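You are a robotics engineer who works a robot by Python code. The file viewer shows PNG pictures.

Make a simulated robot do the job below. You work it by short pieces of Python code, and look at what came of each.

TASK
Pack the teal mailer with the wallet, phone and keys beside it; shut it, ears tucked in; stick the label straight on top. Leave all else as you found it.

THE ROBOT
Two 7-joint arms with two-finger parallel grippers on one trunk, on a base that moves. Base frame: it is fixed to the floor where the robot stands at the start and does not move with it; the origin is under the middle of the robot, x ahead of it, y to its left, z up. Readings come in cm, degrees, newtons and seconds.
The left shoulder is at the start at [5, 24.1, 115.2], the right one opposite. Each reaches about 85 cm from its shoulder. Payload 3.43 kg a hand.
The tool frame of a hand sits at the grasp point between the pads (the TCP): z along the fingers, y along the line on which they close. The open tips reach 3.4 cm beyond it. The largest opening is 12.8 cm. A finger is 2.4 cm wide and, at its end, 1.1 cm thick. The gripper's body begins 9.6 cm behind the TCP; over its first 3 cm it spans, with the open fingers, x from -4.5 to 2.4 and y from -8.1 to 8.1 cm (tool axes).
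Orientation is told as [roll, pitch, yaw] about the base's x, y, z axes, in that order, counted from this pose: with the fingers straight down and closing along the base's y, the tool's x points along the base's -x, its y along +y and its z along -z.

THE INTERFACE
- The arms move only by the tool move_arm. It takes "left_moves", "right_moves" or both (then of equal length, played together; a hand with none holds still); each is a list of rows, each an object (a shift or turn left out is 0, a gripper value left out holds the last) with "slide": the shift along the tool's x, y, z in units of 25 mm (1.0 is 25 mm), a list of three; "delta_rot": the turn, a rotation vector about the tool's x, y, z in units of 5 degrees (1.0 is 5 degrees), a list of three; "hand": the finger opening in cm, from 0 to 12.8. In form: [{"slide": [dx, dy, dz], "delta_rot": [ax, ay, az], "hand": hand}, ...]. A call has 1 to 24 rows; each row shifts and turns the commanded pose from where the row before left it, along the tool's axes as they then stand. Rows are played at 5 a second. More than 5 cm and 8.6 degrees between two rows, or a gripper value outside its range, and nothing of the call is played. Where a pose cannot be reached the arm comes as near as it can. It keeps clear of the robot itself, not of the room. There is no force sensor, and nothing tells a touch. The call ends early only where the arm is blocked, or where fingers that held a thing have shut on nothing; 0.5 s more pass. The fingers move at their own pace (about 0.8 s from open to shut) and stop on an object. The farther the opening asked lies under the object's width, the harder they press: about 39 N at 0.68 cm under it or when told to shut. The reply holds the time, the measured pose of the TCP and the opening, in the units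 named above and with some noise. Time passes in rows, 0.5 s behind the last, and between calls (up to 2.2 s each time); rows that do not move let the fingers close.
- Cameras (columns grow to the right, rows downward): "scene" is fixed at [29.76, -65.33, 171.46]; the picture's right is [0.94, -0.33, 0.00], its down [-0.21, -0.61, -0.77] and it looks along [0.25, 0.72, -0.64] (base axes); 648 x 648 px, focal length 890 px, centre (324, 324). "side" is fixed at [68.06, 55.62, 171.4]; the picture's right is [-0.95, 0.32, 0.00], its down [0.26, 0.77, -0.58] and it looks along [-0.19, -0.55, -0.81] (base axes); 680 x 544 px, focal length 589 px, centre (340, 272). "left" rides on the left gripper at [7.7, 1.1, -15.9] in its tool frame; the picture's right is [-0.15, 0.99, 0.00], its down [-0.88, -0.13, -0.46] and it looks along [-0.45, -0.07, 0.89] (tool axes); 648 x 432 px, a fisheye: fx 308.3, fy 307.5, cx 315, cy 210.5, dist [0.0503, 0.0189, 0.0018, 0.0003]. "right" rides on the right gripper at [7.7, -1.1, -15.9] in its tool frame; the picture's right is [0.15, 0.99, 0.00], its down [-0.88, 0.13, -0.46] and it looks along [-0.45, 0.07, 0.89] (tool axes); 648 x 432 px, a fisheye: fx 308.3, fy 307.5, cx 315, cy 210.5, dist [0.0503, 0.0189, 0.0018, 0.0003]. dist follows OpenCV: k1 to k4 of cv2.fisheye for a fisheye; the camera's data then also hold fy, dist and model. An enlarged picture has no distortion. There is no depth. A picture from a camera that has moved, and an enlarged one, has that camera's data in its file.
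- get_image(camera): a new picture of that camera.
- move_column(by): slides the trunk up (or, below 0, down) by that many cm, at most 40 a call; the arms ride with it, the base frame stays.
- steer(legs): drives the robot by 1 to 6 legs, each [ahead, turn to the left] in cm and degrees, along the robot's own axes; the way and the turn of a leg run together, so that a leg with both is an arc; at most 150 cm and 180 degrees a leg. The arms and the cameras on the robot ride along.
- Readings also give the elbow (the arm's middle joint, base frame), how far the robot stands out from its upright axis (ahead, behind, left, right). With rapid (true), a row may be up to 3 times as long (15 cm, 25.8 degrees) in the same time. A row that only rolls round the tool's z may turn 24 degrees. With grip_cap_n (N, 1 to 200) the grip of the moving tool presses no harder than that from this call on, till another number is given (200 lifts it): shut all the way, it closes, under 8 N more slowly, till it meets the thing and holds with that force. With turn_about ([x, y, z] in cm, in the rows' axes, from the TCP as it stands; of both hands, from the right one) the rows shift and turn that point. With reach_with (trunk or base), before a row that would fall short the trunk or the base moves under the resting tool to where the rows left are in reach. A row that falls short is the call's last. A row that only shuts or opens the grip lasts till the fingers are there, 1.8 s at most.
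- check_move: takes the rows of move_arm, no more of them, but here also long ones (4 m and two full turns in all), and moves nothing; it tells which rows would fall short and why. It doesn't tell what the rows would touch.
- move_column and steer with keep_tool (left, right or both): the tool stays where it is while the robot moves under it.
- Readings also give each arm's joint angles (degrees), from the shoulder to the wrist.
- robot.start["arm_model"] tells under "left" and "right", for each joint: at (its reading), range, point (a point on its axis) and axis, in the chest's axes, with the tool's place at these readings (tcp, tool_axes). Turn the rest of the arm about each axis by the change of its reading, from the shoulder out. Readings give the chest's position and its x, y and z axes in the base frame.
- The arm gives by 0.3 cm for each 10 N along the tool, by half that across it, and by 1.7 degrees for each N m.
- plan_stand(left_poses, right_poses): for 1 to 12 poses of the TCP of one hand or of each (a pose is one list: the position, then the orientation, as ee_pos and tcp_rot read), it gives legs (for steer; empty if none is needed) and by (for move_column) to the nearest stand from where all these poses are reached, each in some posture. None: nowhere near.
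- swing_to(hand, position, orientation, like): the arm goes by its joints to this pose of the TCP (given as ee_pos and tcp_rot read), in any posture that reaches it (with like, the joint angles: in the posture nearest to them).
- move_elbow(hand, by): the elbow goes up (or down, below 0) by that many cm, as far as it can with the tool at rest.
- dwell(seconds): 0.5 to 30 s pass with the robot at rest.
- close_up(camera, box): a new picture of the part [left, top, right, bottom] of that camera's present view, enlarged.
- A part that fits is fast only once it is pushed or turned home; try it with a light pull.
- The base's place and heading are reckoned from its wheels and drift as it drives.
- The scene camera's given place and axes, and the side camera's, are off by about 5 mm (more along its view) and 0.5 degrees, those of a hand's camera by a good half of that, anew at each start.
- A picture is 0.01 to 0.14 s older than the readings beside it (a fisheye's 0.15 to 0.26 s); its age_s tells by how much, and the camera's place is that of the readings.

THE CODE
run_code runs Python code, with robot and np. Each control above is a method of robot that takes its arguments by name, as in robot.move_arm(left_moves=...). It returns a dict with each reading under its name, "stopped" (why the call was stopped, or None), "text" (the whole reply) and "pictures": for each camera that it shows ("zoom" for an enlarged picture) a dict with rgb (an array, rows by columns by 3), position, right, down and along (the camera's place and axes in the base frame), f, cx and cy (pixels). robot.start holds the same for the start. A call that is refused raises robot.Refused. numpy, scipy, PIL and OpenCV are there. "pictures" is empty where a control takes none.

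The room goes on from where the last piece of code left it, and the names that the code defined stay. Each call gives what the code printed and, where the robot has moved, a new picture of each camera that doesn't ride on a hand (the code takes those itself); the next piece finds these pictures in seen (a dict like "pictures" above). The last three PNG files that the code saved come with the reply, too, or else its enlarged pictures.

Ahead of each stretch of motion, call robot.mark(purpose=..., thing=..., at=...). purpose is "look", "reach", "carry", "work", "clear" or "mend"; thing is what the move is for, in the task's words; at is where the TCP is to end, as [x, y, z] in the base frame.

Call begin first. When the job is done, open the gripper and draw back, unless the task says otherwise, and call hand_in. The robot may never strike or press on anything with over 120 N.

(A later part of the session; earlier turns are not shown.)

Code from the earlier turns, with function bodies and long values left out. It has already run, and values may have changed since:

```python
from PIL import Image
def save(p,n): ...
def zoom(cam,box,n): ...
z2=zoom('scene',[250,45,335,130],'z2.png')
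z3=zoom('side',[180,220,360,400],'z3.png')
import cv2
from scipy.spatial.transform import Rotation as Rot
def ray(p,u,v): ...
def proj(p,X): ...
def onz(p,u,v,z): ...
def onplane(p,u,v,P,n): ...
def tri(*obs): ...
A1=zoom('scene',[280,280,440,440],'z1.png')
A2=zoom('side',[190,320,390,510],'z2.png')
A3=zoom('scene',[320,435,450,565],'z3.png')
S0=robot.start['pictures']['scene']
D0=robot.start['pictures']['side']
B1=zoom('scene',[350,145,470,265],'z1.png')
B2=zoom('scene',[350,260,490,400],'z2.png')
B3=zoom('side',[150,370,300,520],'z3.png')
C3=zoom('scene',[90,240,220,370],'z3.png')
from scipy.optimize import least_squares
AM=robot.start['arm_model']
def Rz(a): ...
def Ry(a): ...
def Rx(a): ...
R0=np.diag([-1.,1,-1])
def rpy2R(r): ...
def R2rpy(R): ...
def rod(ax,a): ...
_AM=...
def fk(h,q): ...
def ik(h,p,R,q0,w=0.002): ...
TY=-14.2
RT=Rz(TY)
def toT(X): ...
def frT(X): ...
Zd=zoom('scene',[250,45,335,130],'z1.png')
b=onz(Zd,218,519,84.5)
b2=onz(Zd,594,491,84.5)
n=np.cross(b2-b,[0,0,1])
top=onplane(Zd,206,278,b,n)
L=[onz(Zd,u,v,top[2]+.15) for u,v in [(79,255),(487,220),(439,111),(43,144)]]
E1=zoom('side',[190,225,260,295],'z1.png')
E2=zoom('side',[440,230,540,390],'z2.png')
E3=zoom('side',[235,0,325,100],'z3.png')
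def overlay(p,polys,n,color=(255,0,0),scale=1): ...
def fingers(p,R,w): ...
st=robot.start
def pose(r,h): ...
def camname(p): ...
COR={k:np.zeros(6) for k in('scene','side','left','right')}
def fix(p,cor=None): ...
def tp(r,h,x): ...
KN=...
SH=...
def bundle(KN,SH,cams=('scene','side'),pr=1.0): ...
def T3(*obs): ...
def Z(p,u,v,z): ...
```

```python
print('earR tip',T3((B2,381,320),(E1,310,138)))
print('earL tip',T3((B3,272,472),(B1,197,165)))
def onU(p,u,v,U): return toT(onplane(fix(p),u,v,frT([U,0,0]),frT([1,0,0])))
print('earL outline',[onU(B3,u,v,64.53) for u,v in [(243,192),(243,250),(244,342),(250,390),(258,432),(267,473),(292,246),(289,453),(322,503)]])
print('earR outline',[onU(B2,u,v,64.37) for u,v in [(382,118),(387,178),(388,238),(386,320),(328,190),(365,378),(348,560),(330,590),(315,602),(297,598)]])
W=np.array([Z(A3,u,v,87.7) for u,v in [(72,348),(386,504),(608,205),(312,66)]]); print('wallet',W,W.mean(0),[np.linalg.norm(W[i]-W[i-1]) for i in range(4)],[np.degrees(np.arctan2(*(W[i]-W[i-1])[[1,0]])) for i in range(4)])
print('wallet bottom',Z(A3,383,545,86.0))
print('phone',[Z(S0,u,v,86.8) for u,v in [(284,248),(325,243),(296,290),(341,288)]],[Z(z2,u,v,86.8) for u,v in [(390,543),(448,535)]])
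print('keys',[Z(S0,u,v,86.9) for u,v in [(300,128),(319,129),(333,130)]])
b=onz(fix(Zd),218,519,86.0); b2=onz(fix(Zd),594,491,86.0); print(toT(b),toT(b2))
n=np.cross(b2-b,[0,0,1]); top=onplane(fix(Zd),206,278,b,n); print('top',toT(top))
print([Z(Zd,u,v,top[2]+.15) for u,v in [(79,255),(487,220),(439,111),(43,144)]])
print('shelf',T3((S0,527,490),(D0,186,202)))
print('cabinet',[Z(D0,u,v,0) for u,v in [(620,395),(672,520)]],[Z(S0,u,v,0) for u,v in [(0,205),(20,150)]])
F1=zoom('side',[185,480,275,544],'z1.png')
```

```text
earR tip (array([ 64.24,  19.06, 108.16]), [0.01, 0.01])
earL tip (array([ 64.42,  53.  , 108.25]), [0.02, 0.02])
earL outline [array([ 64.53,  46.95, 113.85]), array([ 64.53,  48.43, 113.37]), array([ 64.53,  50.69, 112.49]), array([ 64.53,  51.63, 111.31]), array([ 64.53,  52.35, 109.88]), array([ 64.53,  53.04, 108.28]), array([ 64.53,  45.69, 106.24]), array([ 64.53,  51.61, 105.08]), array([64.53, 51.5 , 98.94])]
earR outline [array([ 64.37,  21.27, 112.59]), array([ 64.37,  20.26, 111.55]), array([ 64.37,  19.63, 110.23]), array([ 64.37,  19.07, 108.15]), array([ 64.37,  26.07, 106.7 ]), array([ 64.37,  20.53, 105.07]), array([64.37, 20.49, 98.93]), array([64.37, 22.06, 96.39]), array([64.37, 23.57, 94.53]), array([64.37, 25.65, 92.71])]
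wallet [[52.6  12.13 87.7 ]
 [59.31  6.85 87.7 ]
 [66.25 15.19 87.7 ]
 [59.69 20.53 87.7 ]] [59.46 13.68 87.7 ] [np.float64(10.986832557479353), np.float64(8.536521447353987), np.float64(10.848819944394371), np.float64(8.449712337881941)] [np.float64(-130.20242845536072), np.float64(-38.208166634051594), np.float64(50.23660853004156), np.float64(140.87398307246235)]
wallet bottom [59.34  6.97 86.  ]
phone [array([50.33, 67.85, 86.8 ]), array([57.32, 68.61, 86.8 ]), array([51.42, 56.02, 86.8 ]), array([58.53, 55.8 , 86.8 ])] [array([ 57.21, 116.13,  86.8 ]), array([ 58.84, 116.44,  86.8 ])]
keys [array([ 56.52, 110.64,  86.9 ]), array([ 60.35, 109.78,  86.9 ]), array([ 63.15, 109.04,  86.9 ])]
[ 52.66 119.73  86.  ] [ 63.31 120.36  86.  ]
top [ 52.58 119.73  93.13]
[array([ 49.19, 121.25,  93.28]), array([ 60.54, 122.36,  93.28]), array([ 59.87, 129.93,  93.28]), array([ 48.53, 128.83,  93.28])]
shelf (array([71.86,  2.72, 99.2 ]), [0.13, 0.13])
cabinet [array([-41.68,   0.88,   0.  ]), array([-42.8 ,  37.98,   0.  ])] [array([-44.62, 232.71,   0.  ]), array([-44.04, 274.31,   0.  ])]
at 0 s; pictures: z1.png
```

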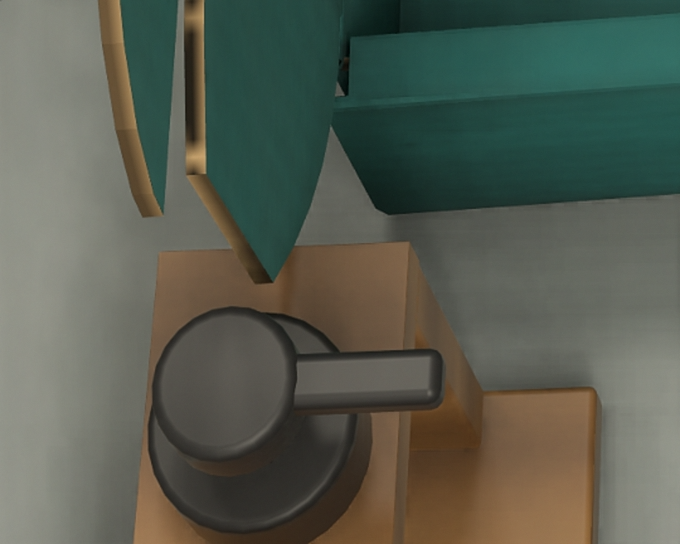

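```python
from scipy.interpolate import PchipInterpolator
from scipy.spatial.transform import Slerp
ODO=dict(R=np.eye(3),t=np.zeros(3))   # true = R@reading+t
LAST=dict(robot.start); CMD={}; GR={'left':12.8,'right':12.8}
def upd(r):
    for k,v in r.items():
        if k!='pictures': LAST[k]=v
    return r
def cur(h,r=None):
    p,R=pose(r or LAST,h); return toT(ODO['R']@p+ODO['t']),RT.T@ODO['R']@R
def toB(pT): return [round(float(x),1) for x in ODO['R'].T@(frT(pT)-ODO['t'])]
def ori(yaw=0,fwd=0,roll=0):
    # table frame: fingers down, leaning forward by fwd about the closing axis
    return Rz(yaw)@Ry(-fwd)@Rx(roll)@R0
def ang(Ra,Rb): return np.degrees(np.linalg.norm(Rot.from_matrix(Ra.T@Rb).as_rotvec()))
def curve(h,wps,tracked=False,vs=4.0,vr=7.5):
    p0,Ra=CMD[h] if tracked and h in CMD else cur(h)
    P=[p0];Rs=[Ra];G=[GR[h]]
    for w in wps:
        P.append(np.array(w[0],float) if w[0] is not None else P[-1]); Rs.append(w[1] if len(w)>1 and w[1] is not None else Rs[-1]); G.append(w[2] if len(w)>2 and w[2] is not None else G[-1])
    d=[max(np.linalg.norm(P[i+1]-P[i])/vs,ang(Rs[i],Rs[i+1])/vr,abs(G[i+1]-G[i])/3.0,1e-3) for i in range(len(P)-1)]
    s=np.r_[0,np.cumsum(d)]; fp=PchipInterpolator(s,np.array(P)); fr=Slerp(s,Rot.from_matrix(np.array(Rs)))
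    return (lambda x:(fp(x*s[-1]),fr(min(x*s[-1],s[-1])).as_matrix(),float(np.interp(x*s[-1],s,G)))),s[-1]
def ease(n):
    w=np.ones(n)
    if n>=3: w[0]=w[-1]=.5
    if n>=7: w[0]=w[-1]=.35; w[1]=w[-2]=.75
    return np.r_[0,np.cumsum(w)/w.sum()]
def torows(S):
    rows=[]
    for (p,R,g),(p2,R2,g2) in zip(S[:-1],S[1:]):
        rows.append({'slide':[float(x) for x in R.T@(p2-p)/2.5],'delta_rot':[float(x) for x in np.degrees(Rot.from_matrix(R.T@R2).as_rotvec())/5],'hand':round(float(np.clip(g2,0,12.8)),2)})
    return rows
def plan(left=None,right=None,tracked=False,vs=4.0,vr=7.5):
    C={h:curve(h,w,tracked,vs,vr) for h,w in(('left',left),('right',right)) if w}
    n=int(np.ceil(max(c[1] for c in C.values())))+1
    while True:
        S={h:[c[0](x) for x in ease(n)] for h,c in C.items()}; rows={h:torows(s) for h,s in S.items()}
        if all(np.linalg.norm(r['slide'])<1.95 and np.linalg.norm(r['delta_rot'])<1.69 for R in rows.values() for r in R): return S,rows
        n+=1
def show():
    for h in('left','right'):
        p,R=cur(h); print(h,p,R2rpy(R),'w',LAST[h+'_gripper_width'],'q',LAST[h+'_joint angles'],'elb',toT(ODO['R']@np.array(LAST[h+'_elbow'])+ODO['t']), ('err',(p-CMD[h][0]).round(2),round(ang(R,CMD[h][1]),1)) if h in CMD else '')
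    print('t',LAST['t'],'base',LAST['robot x, y, heading'],'chest',LAST['chest position'],'out',LAST['stands out'])
def chk(**k):
    S,rows=plan(**k); n=len(next(iter(rows.values())))
    if n>24:
        idx=np.unique(np.linspace(0,n,25).round().astype(int)); rows={h:torows([s[i] for i in idx]) for h,s in S.items()}
    r=robot.check_move(**{h+'_moves':v for h,v in rows.items()}); print(n,'rows:',r['text'])
def play(S,rows,**kw):
    n=len(next(iter(rows.values()))); k=int(np.ceil(n/24)); b=np.linspace(0,n,k+1).round().astype(int)
    for a,e in zip(b[:-1],b[1:]):
        r=upd(robot.move_arm(**{h+'_moves':v[a:e] for h,v in rows.items()},**kw))
        for h in S: CMD[h]=S[h][e][:2]; GR[h]=S[h][e][2]
        if r['stopped']:
            print('STOPPED',r['stopped'],r['text']); 
            for h in S: CMD.pop(h)
            show(); raise RuntimeError('stopped')
    return r
def go(left=None,right=None,tracked=False,vs=4.0,vr=7.5,quiet=False,**kw):
    r=play(*plan(left,right,tracked,vs,vr),**kw)
    if not quiet: show()
    return r
def grip(left=None,right=None,**kw):
    a={h+'_moves':[{'hand':g}] for h,g in(('left',left),('right',right)) if g is not None}
    r=upd(robot.move_arm(**a,**kw))
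    for h,g in(('left',left),('right',right)):
        if g is not None: GR[h]=g
    print('grip',r['left_gripper_width'],r['right_gripper_width'],r['stopped']); return r
def mark(pu,th,pT): robot.mark(purpose=pu,thing=th,at=toB(pT))
def hand(h,n,box=None):
    r=robot.close_up(camera=h,box=box) if box else robot.get_image(camera=h)
    p=dict(r['pictures']['zoom' if box else h]); p['cam']=h; p['raw']={k:p[k] for k in('position','right','down','along')}
    p['position']=ODO['R']@p['position']+ODO['t']
    for k in('right','down','along'): p[k]=ODO['R']@p[k]
    if n: save(p,n)
    return p
Rw=ori(50.7,10); tipw=np.array([59.4,13.65,86.5]); Pw=tipw-Rw[:,2]*3.4
wp=[([57.5,-5,98.5],ori(35,7)),(Pw+[0,0,5.5],Rw)]
chk(right=wp)
```

```text
15 rows: every row is in reach
at 0 s; pictures: scene, side
```

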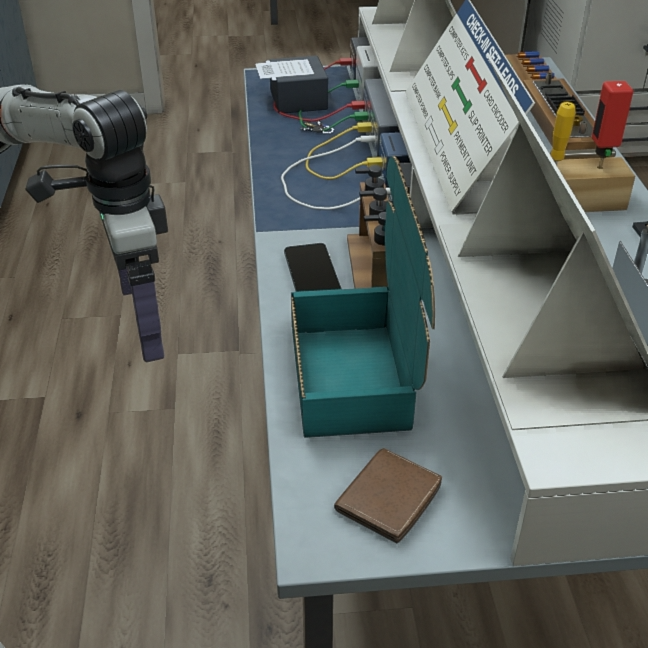

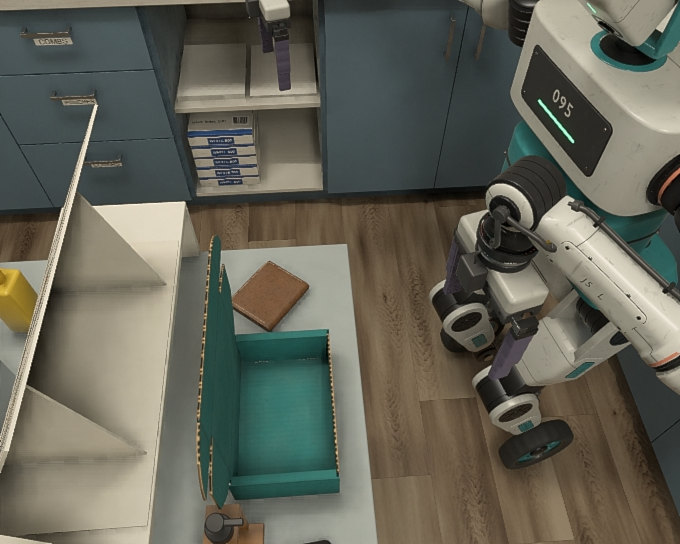

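```python
mark('reach','wallet',Pw)
r1=go(right=[([57.5,-3,98.3],ori(37,7)),(Pw-Rw[:,2]*5.0,Rw)])
def around(cam,pT,half,n):
    p=S0 if cam=='scene' else D0; u,v=proj(fix(p),frT(pT)); H,W_=p['rgb'].shape[:2]; hw=half*W_/H
    u=np.clip(u,hw,W_-hw); v=np.clip(v,half,H-half)
    return zoom(cam,[float(u-hw),float(v-half),float(u+hw),float(v+half)],n)
def fing(h,r=None):
    r=r or LAST; p,R=cur(h,r); return [frT(x) for x in fingers(p,R,r[h+'_gripper_width'])]
G1=around('scene',Pw+[0,0,1],75,'z1.png'); overlay(fix(G1),fing('right'),'z1.png')
G2=around('side',Pw+[0,0,1],50,'z2.png'); overlay(fix(G2),fing('right'),'z2.png')
G3=hand('right',None); overlay(G3,fing('right')+[frT(W[[0,1,2,3,0]])],'z3.png',scale=2)
```

```text
left [ 30.66  31.64 105.05] [ 0.   0.  14.3] w 12.82 q [103.2, 55.3, -78.9, 117.4, 107.3, -105.6, 65.3] elb [ 11.01  52.89 120.06] 
right [58.57 12.55 95.01] [  0.2 -10.1  50.5] w 12.81 q [84.3, 6.7, -72.2, 58.5, 73.9, -91.6, 13.0] elb [ 41.14 -16.09 112.82] ('err', array([0.09, 0.03, 0.24]), np.float64(0.3))
t 3.3 base [-0.15, 0.18, 0.1] chest [0.13, 0.0, 115.18] out [65.7, 28.0, 54.9, 33.0]
at 3 s; pictures: scene, side, z1.png, z2.png, z3.png
```

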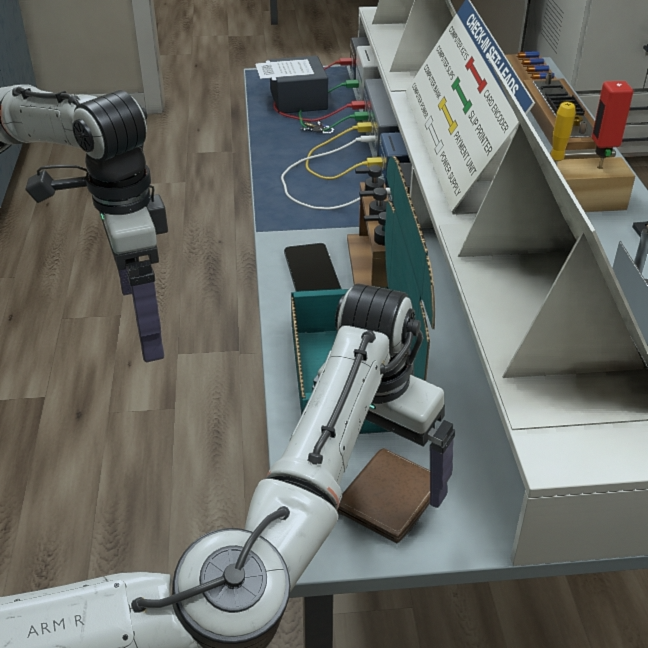

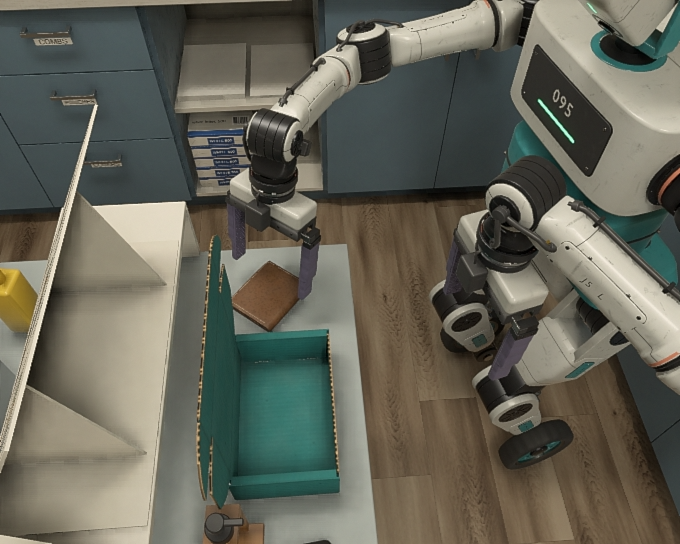

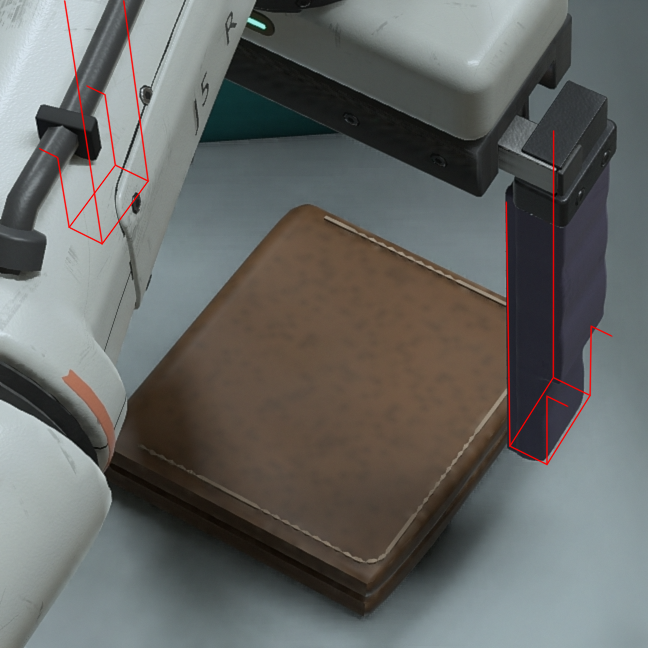

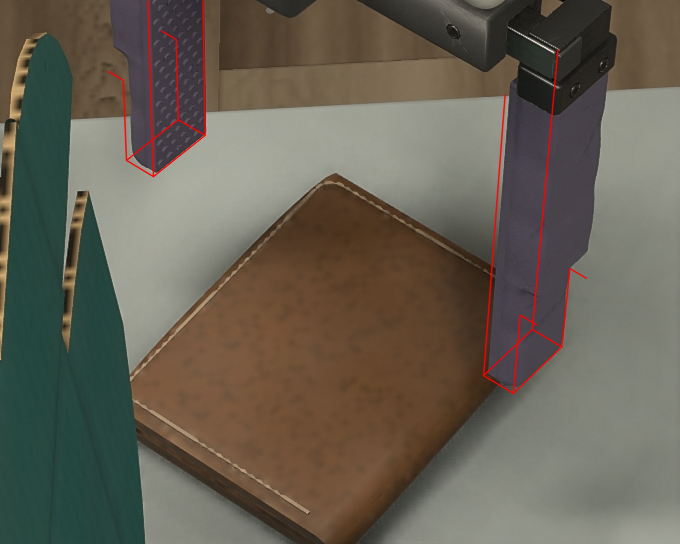

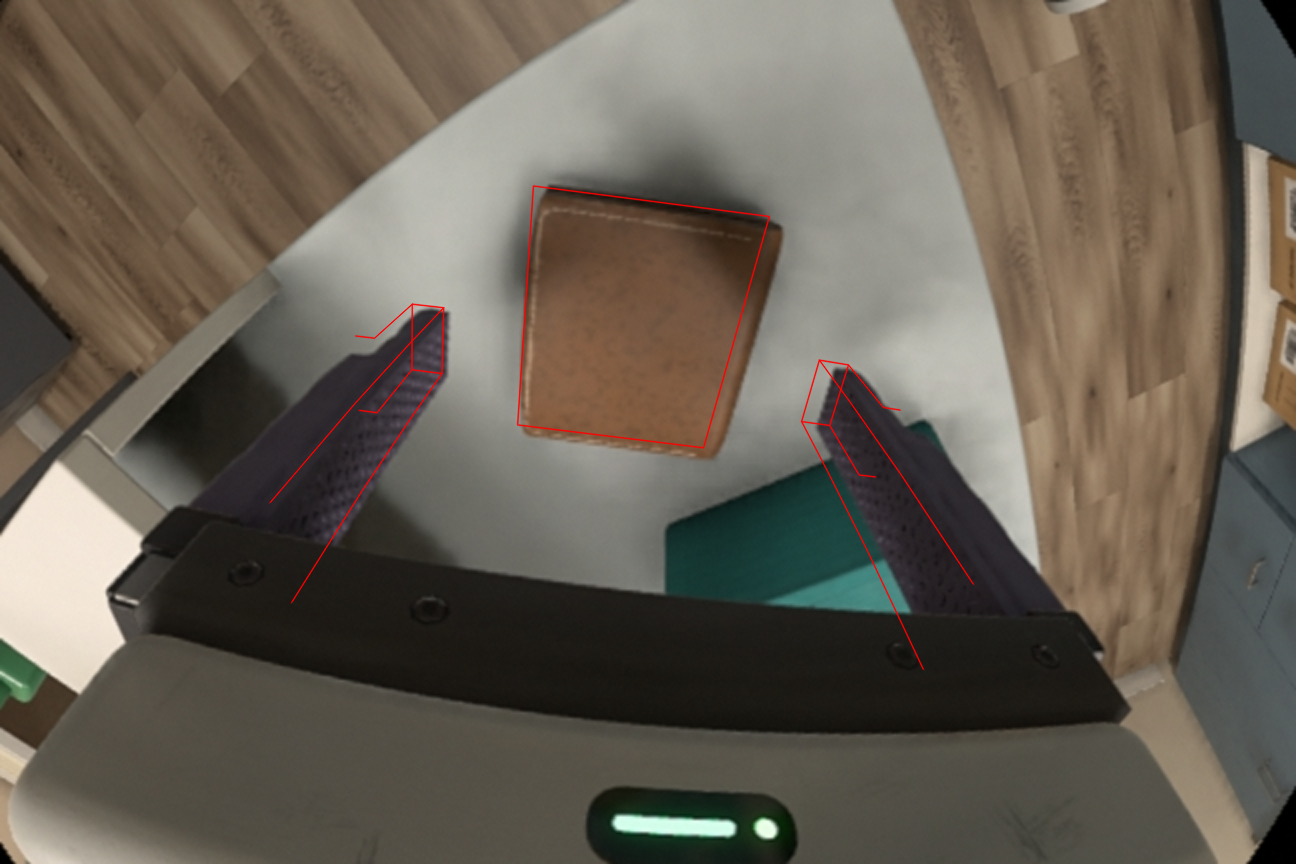

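```python
KN+=[(G1,510,450,tp(r1,'right',[1.2,-6.4,3.4])),(G2,154,174,tp(r1,'right',[-1.2,-6.4,3.4])),(G2,206,135,tp(r1,'right',[1.2,-6.4,3.4])),(G2,487,378,tp(r1,'right',[-1.2,6.4,3.4])),
(G3,224,155.5,tp(r1,'right',[1.2,-6.4,3.4])),(G3,223.5,188.5,tp(r1,'right',[-1.2,-6.4,3.4])),(G3,418.5,184,tp(r1,'right',[1.2,6.4,3.4])),(G3,409,214,tp(r1,'right',[-1.2,6.4,3.4]))]
SH['w1'].append((G3,375,119)); SH['w3'].append((G3,272.5,105))
bundle(KN,SH,('scene','side','right'))
for k in('FR','BL','tc','w1','w3','flapL'): print(k,T3(*SH[k]))
go(right=[(Pw,Rw)],vs=2.5,quiet=True)
r=grip(right=0,grip_cap_n=25); show()
```

```text
cost 20.590211836883476 {'scene': array([-0.5 , -0.22,  0.22,  0.72,  0.5 ,  0.33]), 'side': array([ 0.13,  0.14,  0.43,  0.27,  0.17, -0.07]), 'left': array([0., 0., 0., 0., 0., 0.]), 'right': array([-0.3 , -0.21,  0.54,  0.16, -0.16, -0.07])}
FR (array([50.02, 24.97, 93.22]), [0.02, 0.02])
BL (array([64.45, 47.19, 93.19]), [0.05, 0.05])
tc (array([45.32,  2.93, 85.98]), [0.01, 0.01])
w1 (array([53.9 , 12.07, 87.95]), [0.05, 0.02, 0.06])
w3 (array([59.53,  7.5 , 88.05]), [0.06, 0.08, 0.06])
flapL (array([ 64.46,  46.88, 114.29]), [0.0, 0.0])
grip 12.82 7.39 None
left [ 30.5   31.66 105.19] [-0.1 -0.2 14.3] w 12.82 q [103.2, 55.4, -78.9, 117.4, 107.3, -105.6, 65.3] elb [ 11.01  52.89 120.06] 
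right [59.11 13.54 91.14] [ -2.2 -10.5  51.3] w 7.39 q [81.0, 4.5, -74.1, 56.0, 69.6, -87.5, 12.2] elb [ 40.53 -15.18 110.85] ('err', array([0.09, 0.35, 1.29]), np.float64(2.2))
t 9.8 base [-0.15, 0.18, 0.1] chest [-0.27, 0.11, 115.2] out [64.9, 28.0, 54.9, 31.7]
at 10 s; pictures: scene, side
```

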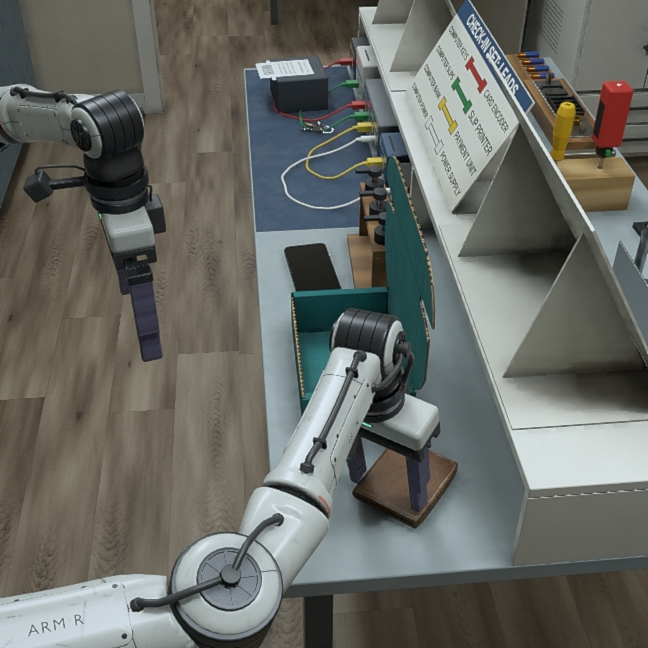

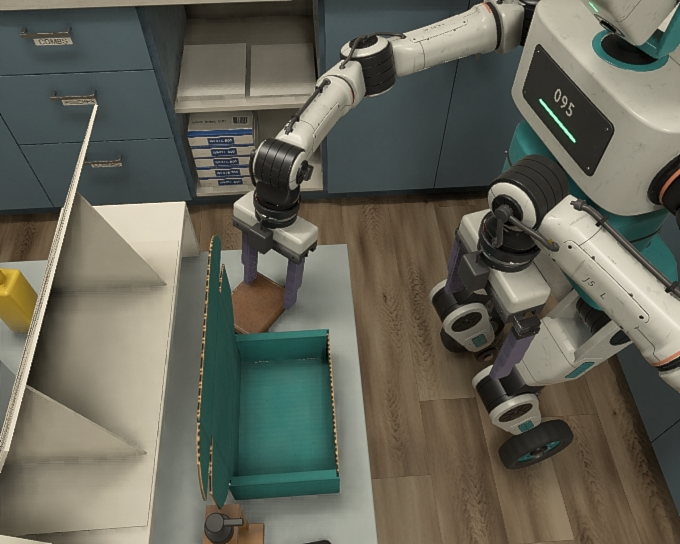

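```python
print(r['text'])
G1b=around('scene',Pw+[0,0,-1],75,'z1.png'); overlay(fix(G1b),fing('right'),'z1.png')
G2b=around('side',Pw+[0,0,-1],50,'z2.png'); overlay(fix(G2b),fing('right'),'z2.png')
G3b=hand('right',None); overlay(fix(G3b),fing('right')+[frT(W[[0,1,2,3,0]])],'z3.png',scale=2)
```

```text
t: 9.8
left_ee_pos: [37.33, 23.21, 105.19]
left_tcp_rot: [-0.1, -0.2, 0.1]
left_gripper_width: 12.82
left_joint angles: [103.2, 55.4, -78.9, 117.4, 107.3, -105.6, 65.3]
left_elbow: [23.65, 48.57, 120.06]
right_ee_pos: [60.63, -1.37, 91.14]
right_tcp_rot: [-2.2, -10.5, 37.1]
right_gripper_width: 7.39
right_joint angles: [81.0, 4.5, -74.1, 56.0, 69.6, -87.5, 12.2]
right_elbow: [35.57, -24.66, 110.85]
right joints allow a turn about the tool's z of: [180.0, -180.0]
trunk travel left (down, up): [-32.3, 7.8]
robot x, y, heading: [-0.15, 0.18, 0.1]
stands out: [64.9, 28.0, 54.9, 31.7]
chest position: [-0.27, 0.11, 115.2]
chest axes: [[1.0, 0.0, 0.0023], [0.0, 1.0, -0.0004], [-0.0023, 0.0004, 1.0]]
at 13 s; pictures: z1.png, z2.png, z3.png
```

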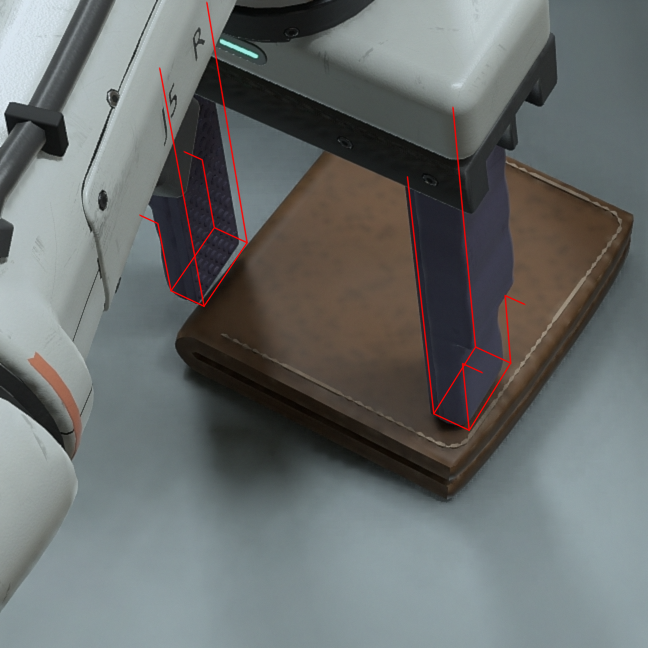

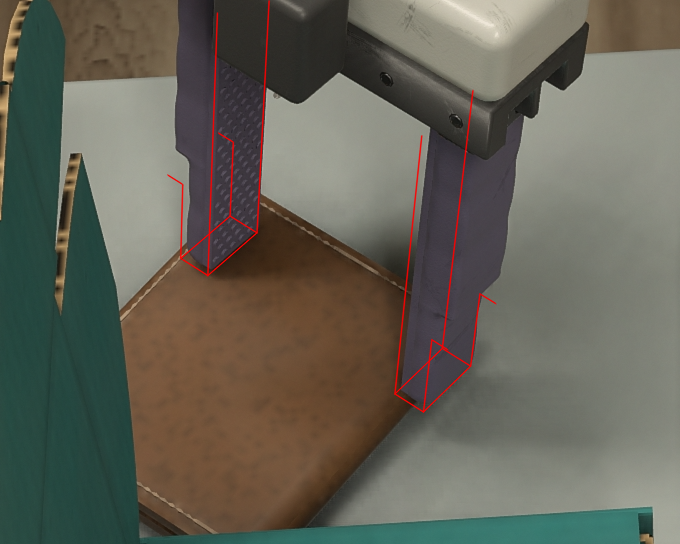

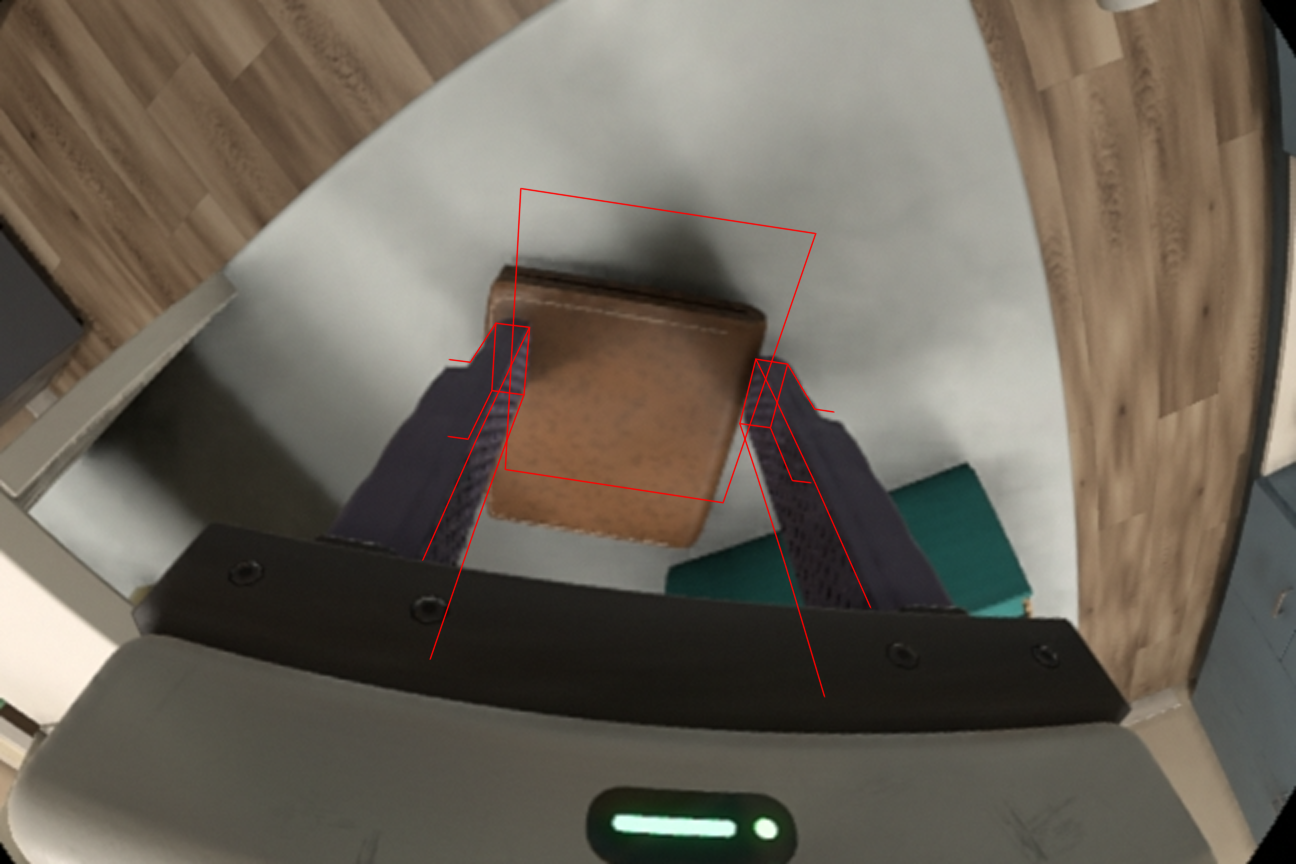

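```python
a=Z(G1b,222,335,87.95); b=Z(G1b,452,446,88.05); a0=Z(A3,123,346,87.95); b0=Z(A3,392,479,88.05)
c=Z(G1b,632,216,87.8); c0=Z(A3,608,205,87.8)
print(a-a0,b-b0,c-c0)
def fit2(P,Q):
    P=np.array(P)[:,:2];Q=np.array(Q)[:,:2]; p=P-P.mean(0); q=Q-Q.mean(0)
    th=np.degrees(np.arctan2((p[:,0]*q[:,1]-p[:,1]*q[:,0]).sum(),(p*q).sum())); R=Rz(th); return th,R,np.r_[Q.mean(0)-R[:2,:2]@P.mean(0),0]
th,R_,t_=fit2([a0,b0,c0],[a,b,c]); W0=np.array([Z(A3,u,v,87.8) for u,v in [(72,348),(386,504),(608,205),(312,66)]]); W=W0@R_.T+t_; print(th,W,W.mean(0))
Rw=ori(50.7+th,10); tipw=np.r_[W.mean(0)[:2],86.55]+Rw[:,1]*.15; Pw=tipw-Rw[:,2]*3.4
mark('mend','wallet',Pw)
p,R=CMD['right']
r=go(right=[(p+[0,0,2.0],None,7.4),(p+[0.4,0.2,3.0],None,8.5),(Pw-Rw[:,2]*2.8,Rw,12.8)],tracked=True,vs=2) if GR.update(right=7.2) is None else None
G1=around('scene',Pw+[0,0,-1],75,'z1.png'); overlay(fix(G1),fing('right')+[frT(W[[0,1,2,3,0]])],'z1.png')
G3c=hand('right',None); overlay(fix(G3c),fing('right')+[frT(W[[0,1,2,3,0]])],'z3.png',scale=1.5)
```

```text
[2.43 1.82 0.  ] [2.38 1.85 0.  ] [2.38 1.84 0.  ]
0.05523717231814246 [[55.05 14.04 87.8 ]
 [61.76  8.8  87.8 ]
 [68.69 17.16 87.8 ]
 [62.12 22.47 87.8 ]] [61.91 15.62 87.8 ]
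left [ 30.66  31.62 105.17] [ 0.   0.  14.3] w 12.82 q [103.2, 55.3, -78.9, 117.3, 107.3, -105.7, 65.2] elb [ 11.01  52.89 120.06] 
right [61.15 14.87 92.66] [ -0.1 -10.2  51. ] w 12.79 q [84.1, -1.9, -71.9, 41.2, 71.3, -87.2, 4.3] elb [ 39.56 -11.92 112.44] ('err', array([ 0.04, -0.  ,  0.  ]), np.float64(0.3))
t 14.8 base [-0.15, 0.18, 0.1] chest [-0.03, 0.08, 115.15] out [68.8, 28.0, 54.9, 29.5]
at 15 s; pictures: scene, side, z1.png, z3.png
```

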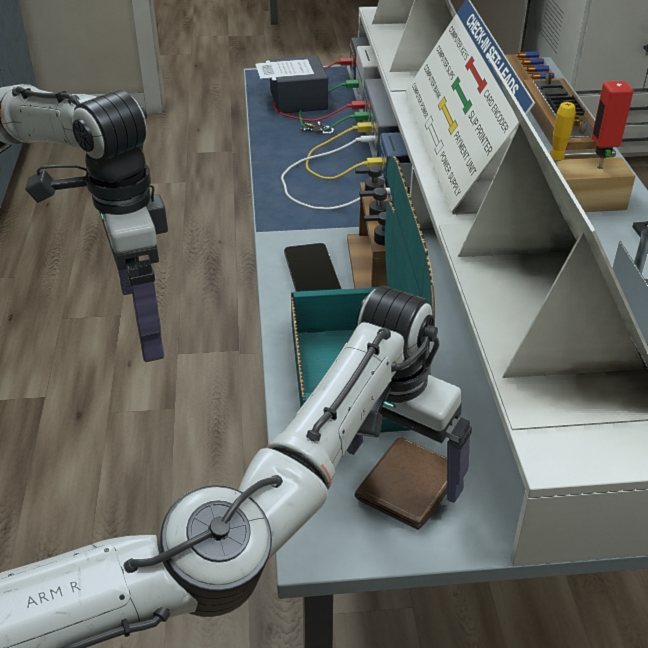

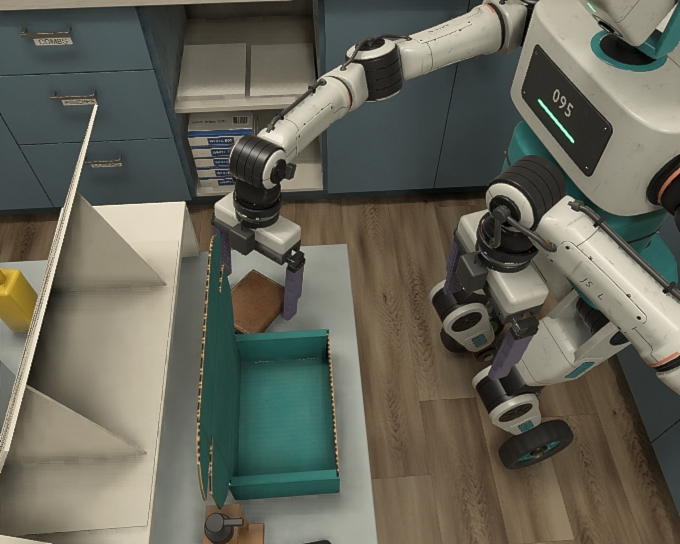

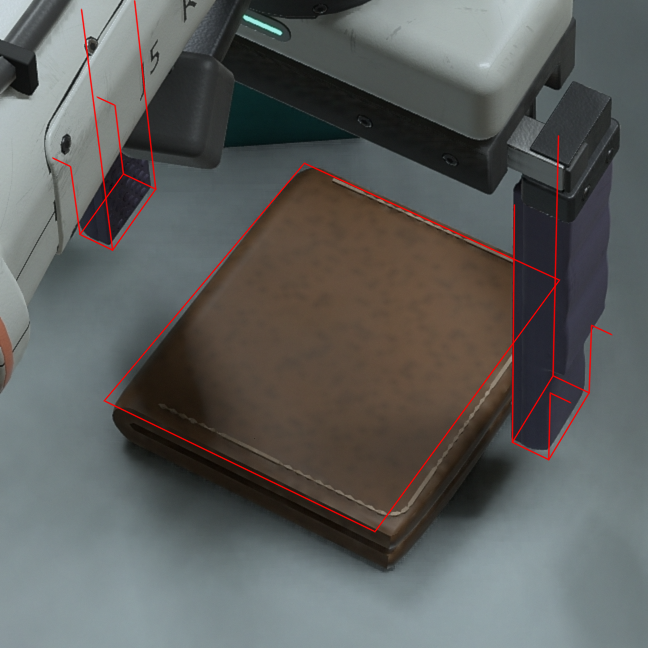

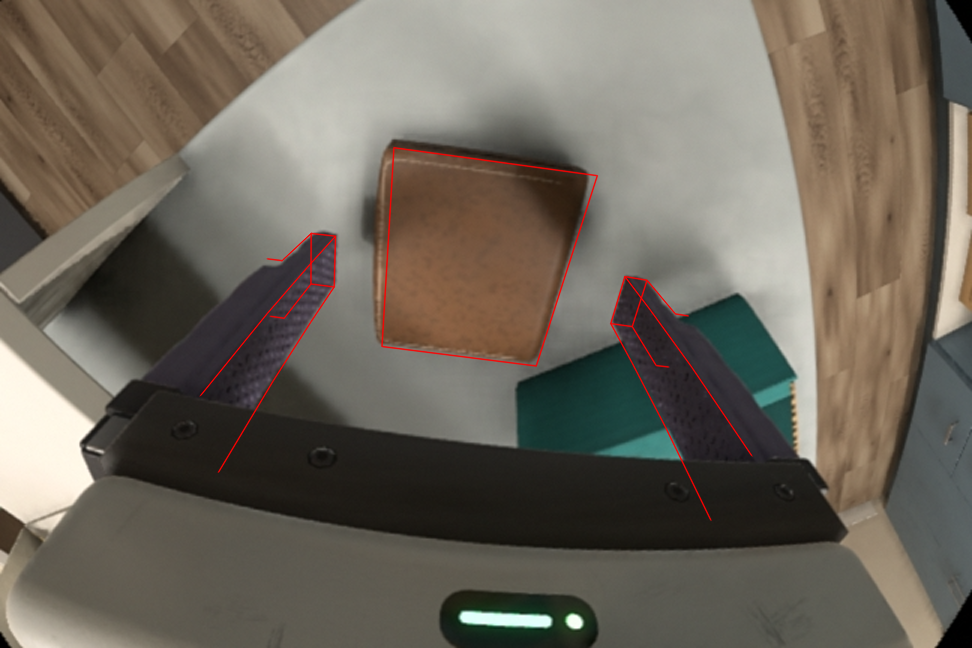

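```python
Pw=Pw-Rw[:,1]*.55
mark('reach','wallet',Pw)
r=go(right=[(Pw,Rw)],vs=2,tracked=True)
G3c=hand('right',None); overlay(fix(G3c),fing('right')+[frT(W[[0,1,2,3,0]])],'z3.png',scale=1)
```

```text
left [ 30.67  31.62 105.16] [ 0.   0.  14.3] w 12.82 q [103.2, 55.4, -78.9, 117.3, 107.3, -105.7, 65.3] elb [ 11.01  52.89 120.06] 
right [61.94 14.91 89.93] [ -0.1 -10.2  51. ] w 12.79 q [82.0, -3.5, -72.3, 36.8, 70.1, -84.1, 1.6] elb [ 39.54 -10.74 111.33] ('err', array([0.1 , 0.  , 0.03]), np.float64(0.3))
t 15.7 base [-0.15, 0.18, 0.1] chest [-0.03, 0.07, 115.16] out [69.5, 28.0, 54.9, 29.5]
at 16 s; pictures: scene, side, z3.png
```

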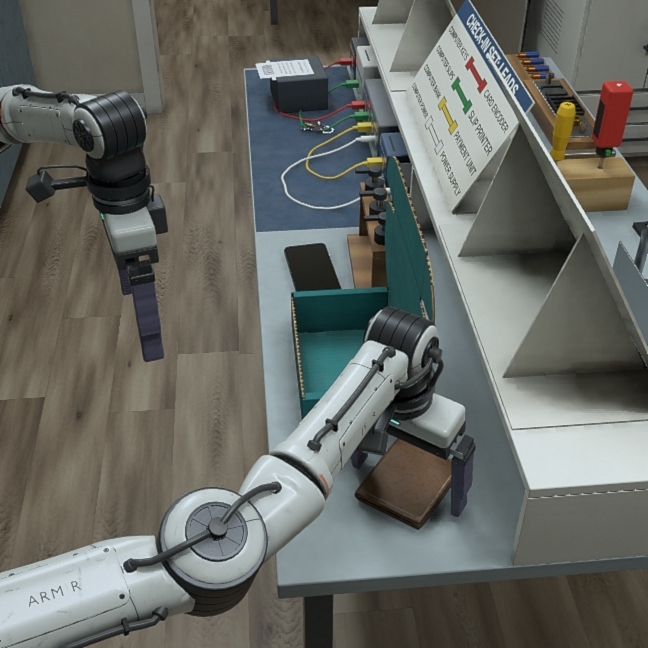

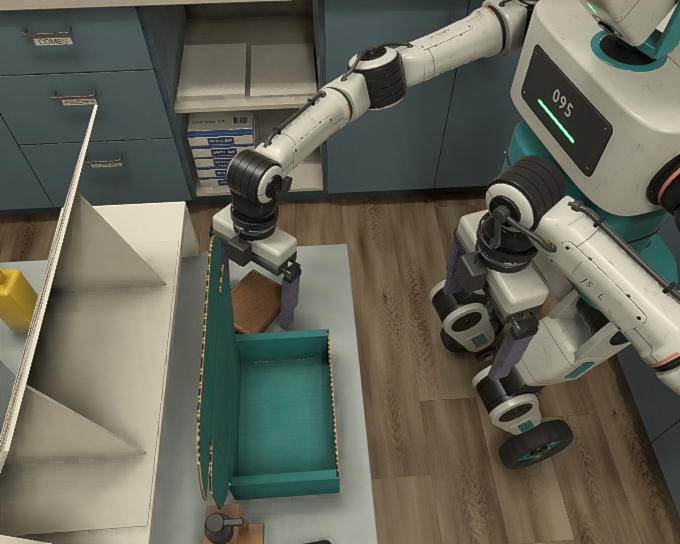

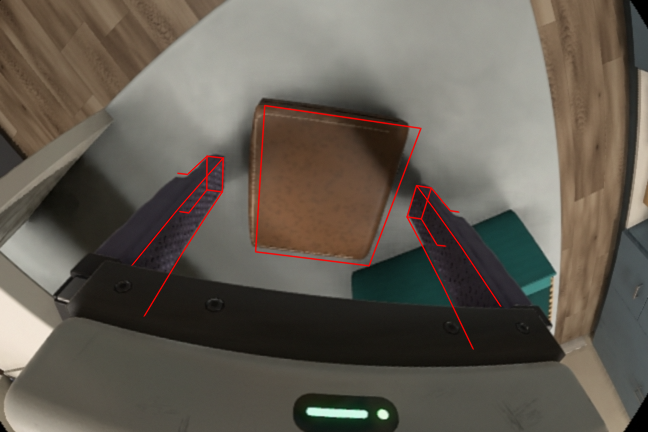

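```python
r=grip(right=0,grip_cap_n=30)
if 8.0<r['right_gripper_width']<9.6:
    Pc=toT([38,-13,103])
    mark('carry','wallet',Pc)
    r=go(right=[(Pw+[-1.2,-1.3,5],Rw),([53,8,101.5],ori(38,10)),(Pc,ori(14.3,10))],left=[(toT([41,14,103]),ori(14.3-86,0))],tracked=True)
    G3d=hand('right','z3.png'); G4=hand('left','z2.png')
```

```text
grip 12.82 8.81 None
left [ 36.14  23.77 103.08] [  0.    0.  -71.8] w 12.82 q [99.2, 37.5, -79.5, 108.2, 102.2, -102.8, -13.2] elb [ 19.4   47.44 119.48] ('err', array([-0.17,  0.14,  0.08]), np.float64(0.1))
right [ 40.11  -3.32 102.83] [-0.2 -9.8 14.4] w 8.75 q [99.6, 38.7, -77.4, 122.1, 96.6, -100.9, 83.7] elb [ 39.11 -33.58 119.94] ('err', array([ 0.08, -0.04, -0.17]), np.float64(0.3))
t 20.6 base [-0.15, 0.18, 0.1] chest [0.02, -0.12, 114.98] out [49.1, 28.0, 47.7, 48.4]
at 21 s; pictures: scene, side, z3.png, z2.png
```

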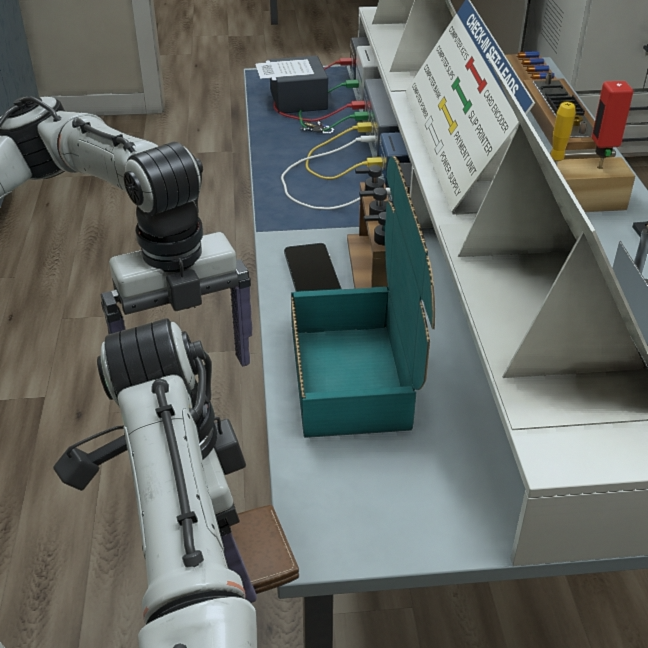

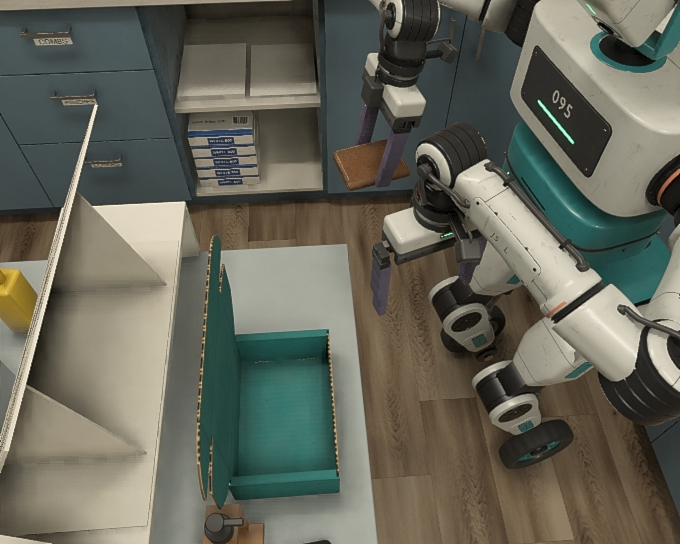

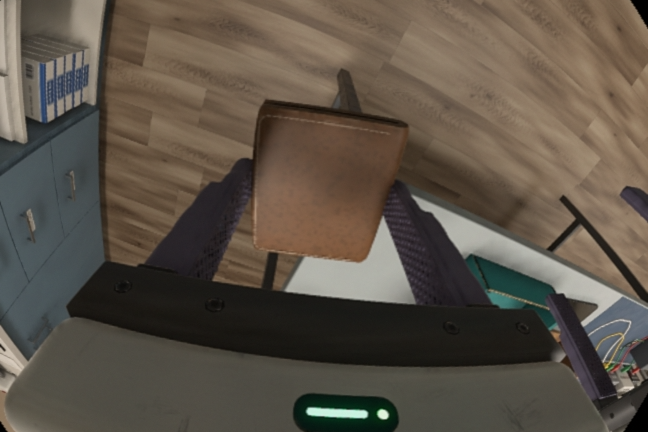

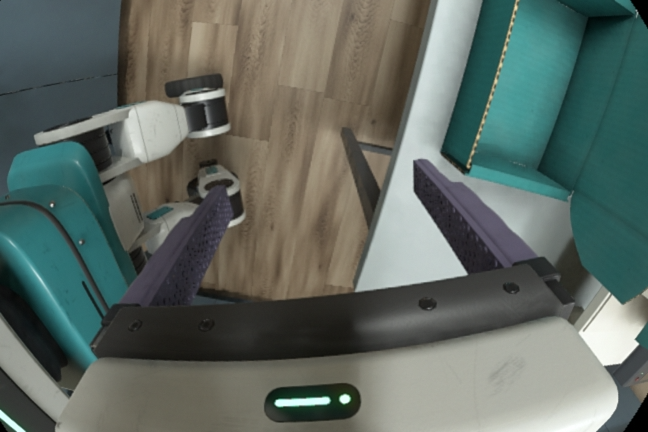

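```python
r4=dict(LAST)
H1=hand('left','z1.png',[430,135,520,195])
H2=hand('left','z2.png',[450,0,648,132])
print('foot',Z(G4,345,129,0),Z(G3d,343,70,0),Z(G3d,562,197,0),'cab',Z(G4,118,80,0),Z(G4,123,10,0))
H3=zoom('side',[315,465,355,497],'z3.png')
```

```text
foot [50.56  8.54  0.  ] [48.31  7.49  0.  ] [ 50.31 139.91   0.  ] cab [-44.97  17.23   0.  ] [-43.69  45.58   0.  ]
at 21 s; pictures: z1.png, z2.png, z3.png
```

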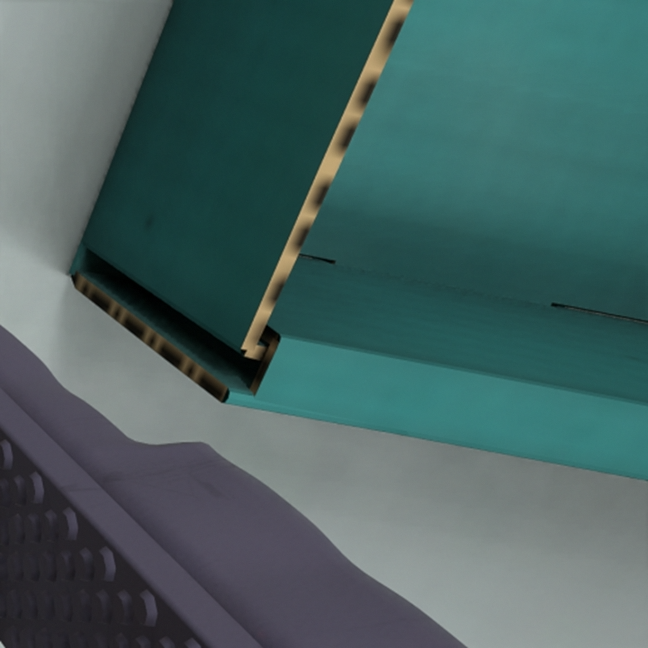

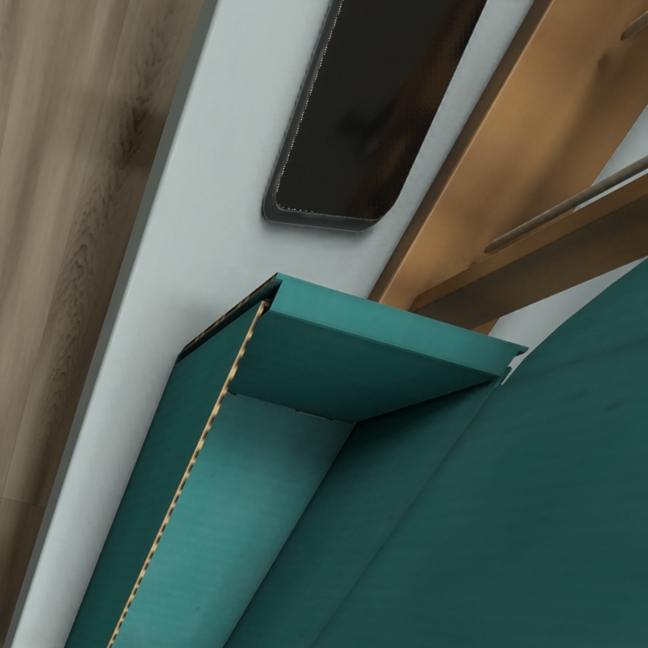

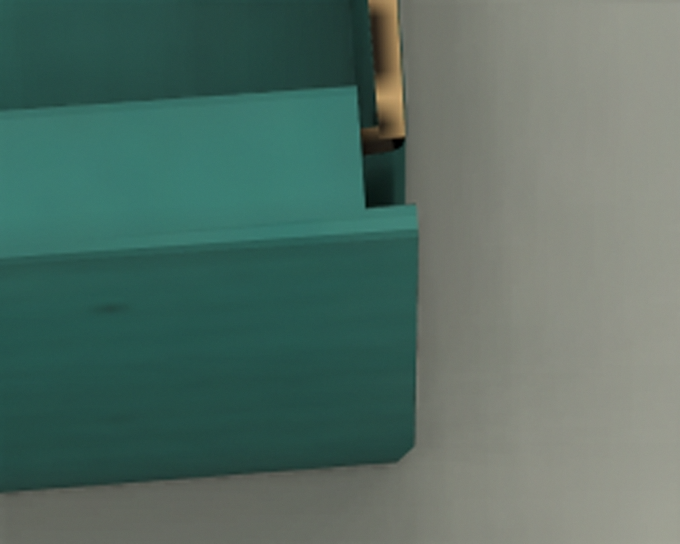

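```python
J1=hand('left','z1.png',[195,170,255,230])
J2=hand('left','z2.png',[390,145,450,205])
J3=around('side',cur('left')[0],55,'z3.png')
J4=around('scene',cur('left')[0],80,'z4.png')
Image.fromarray(np.hstack([J1['rgb'],J2['rgb']]).astype(np.uint8)).save('z1.png')
overlay(fix(J3),fing('left'),'z3.png'); overlay(fix(J4),fing('left'),'z4.png')
```

```text
at 21 s; pictures: z1.png, z3.png, z4.png
```

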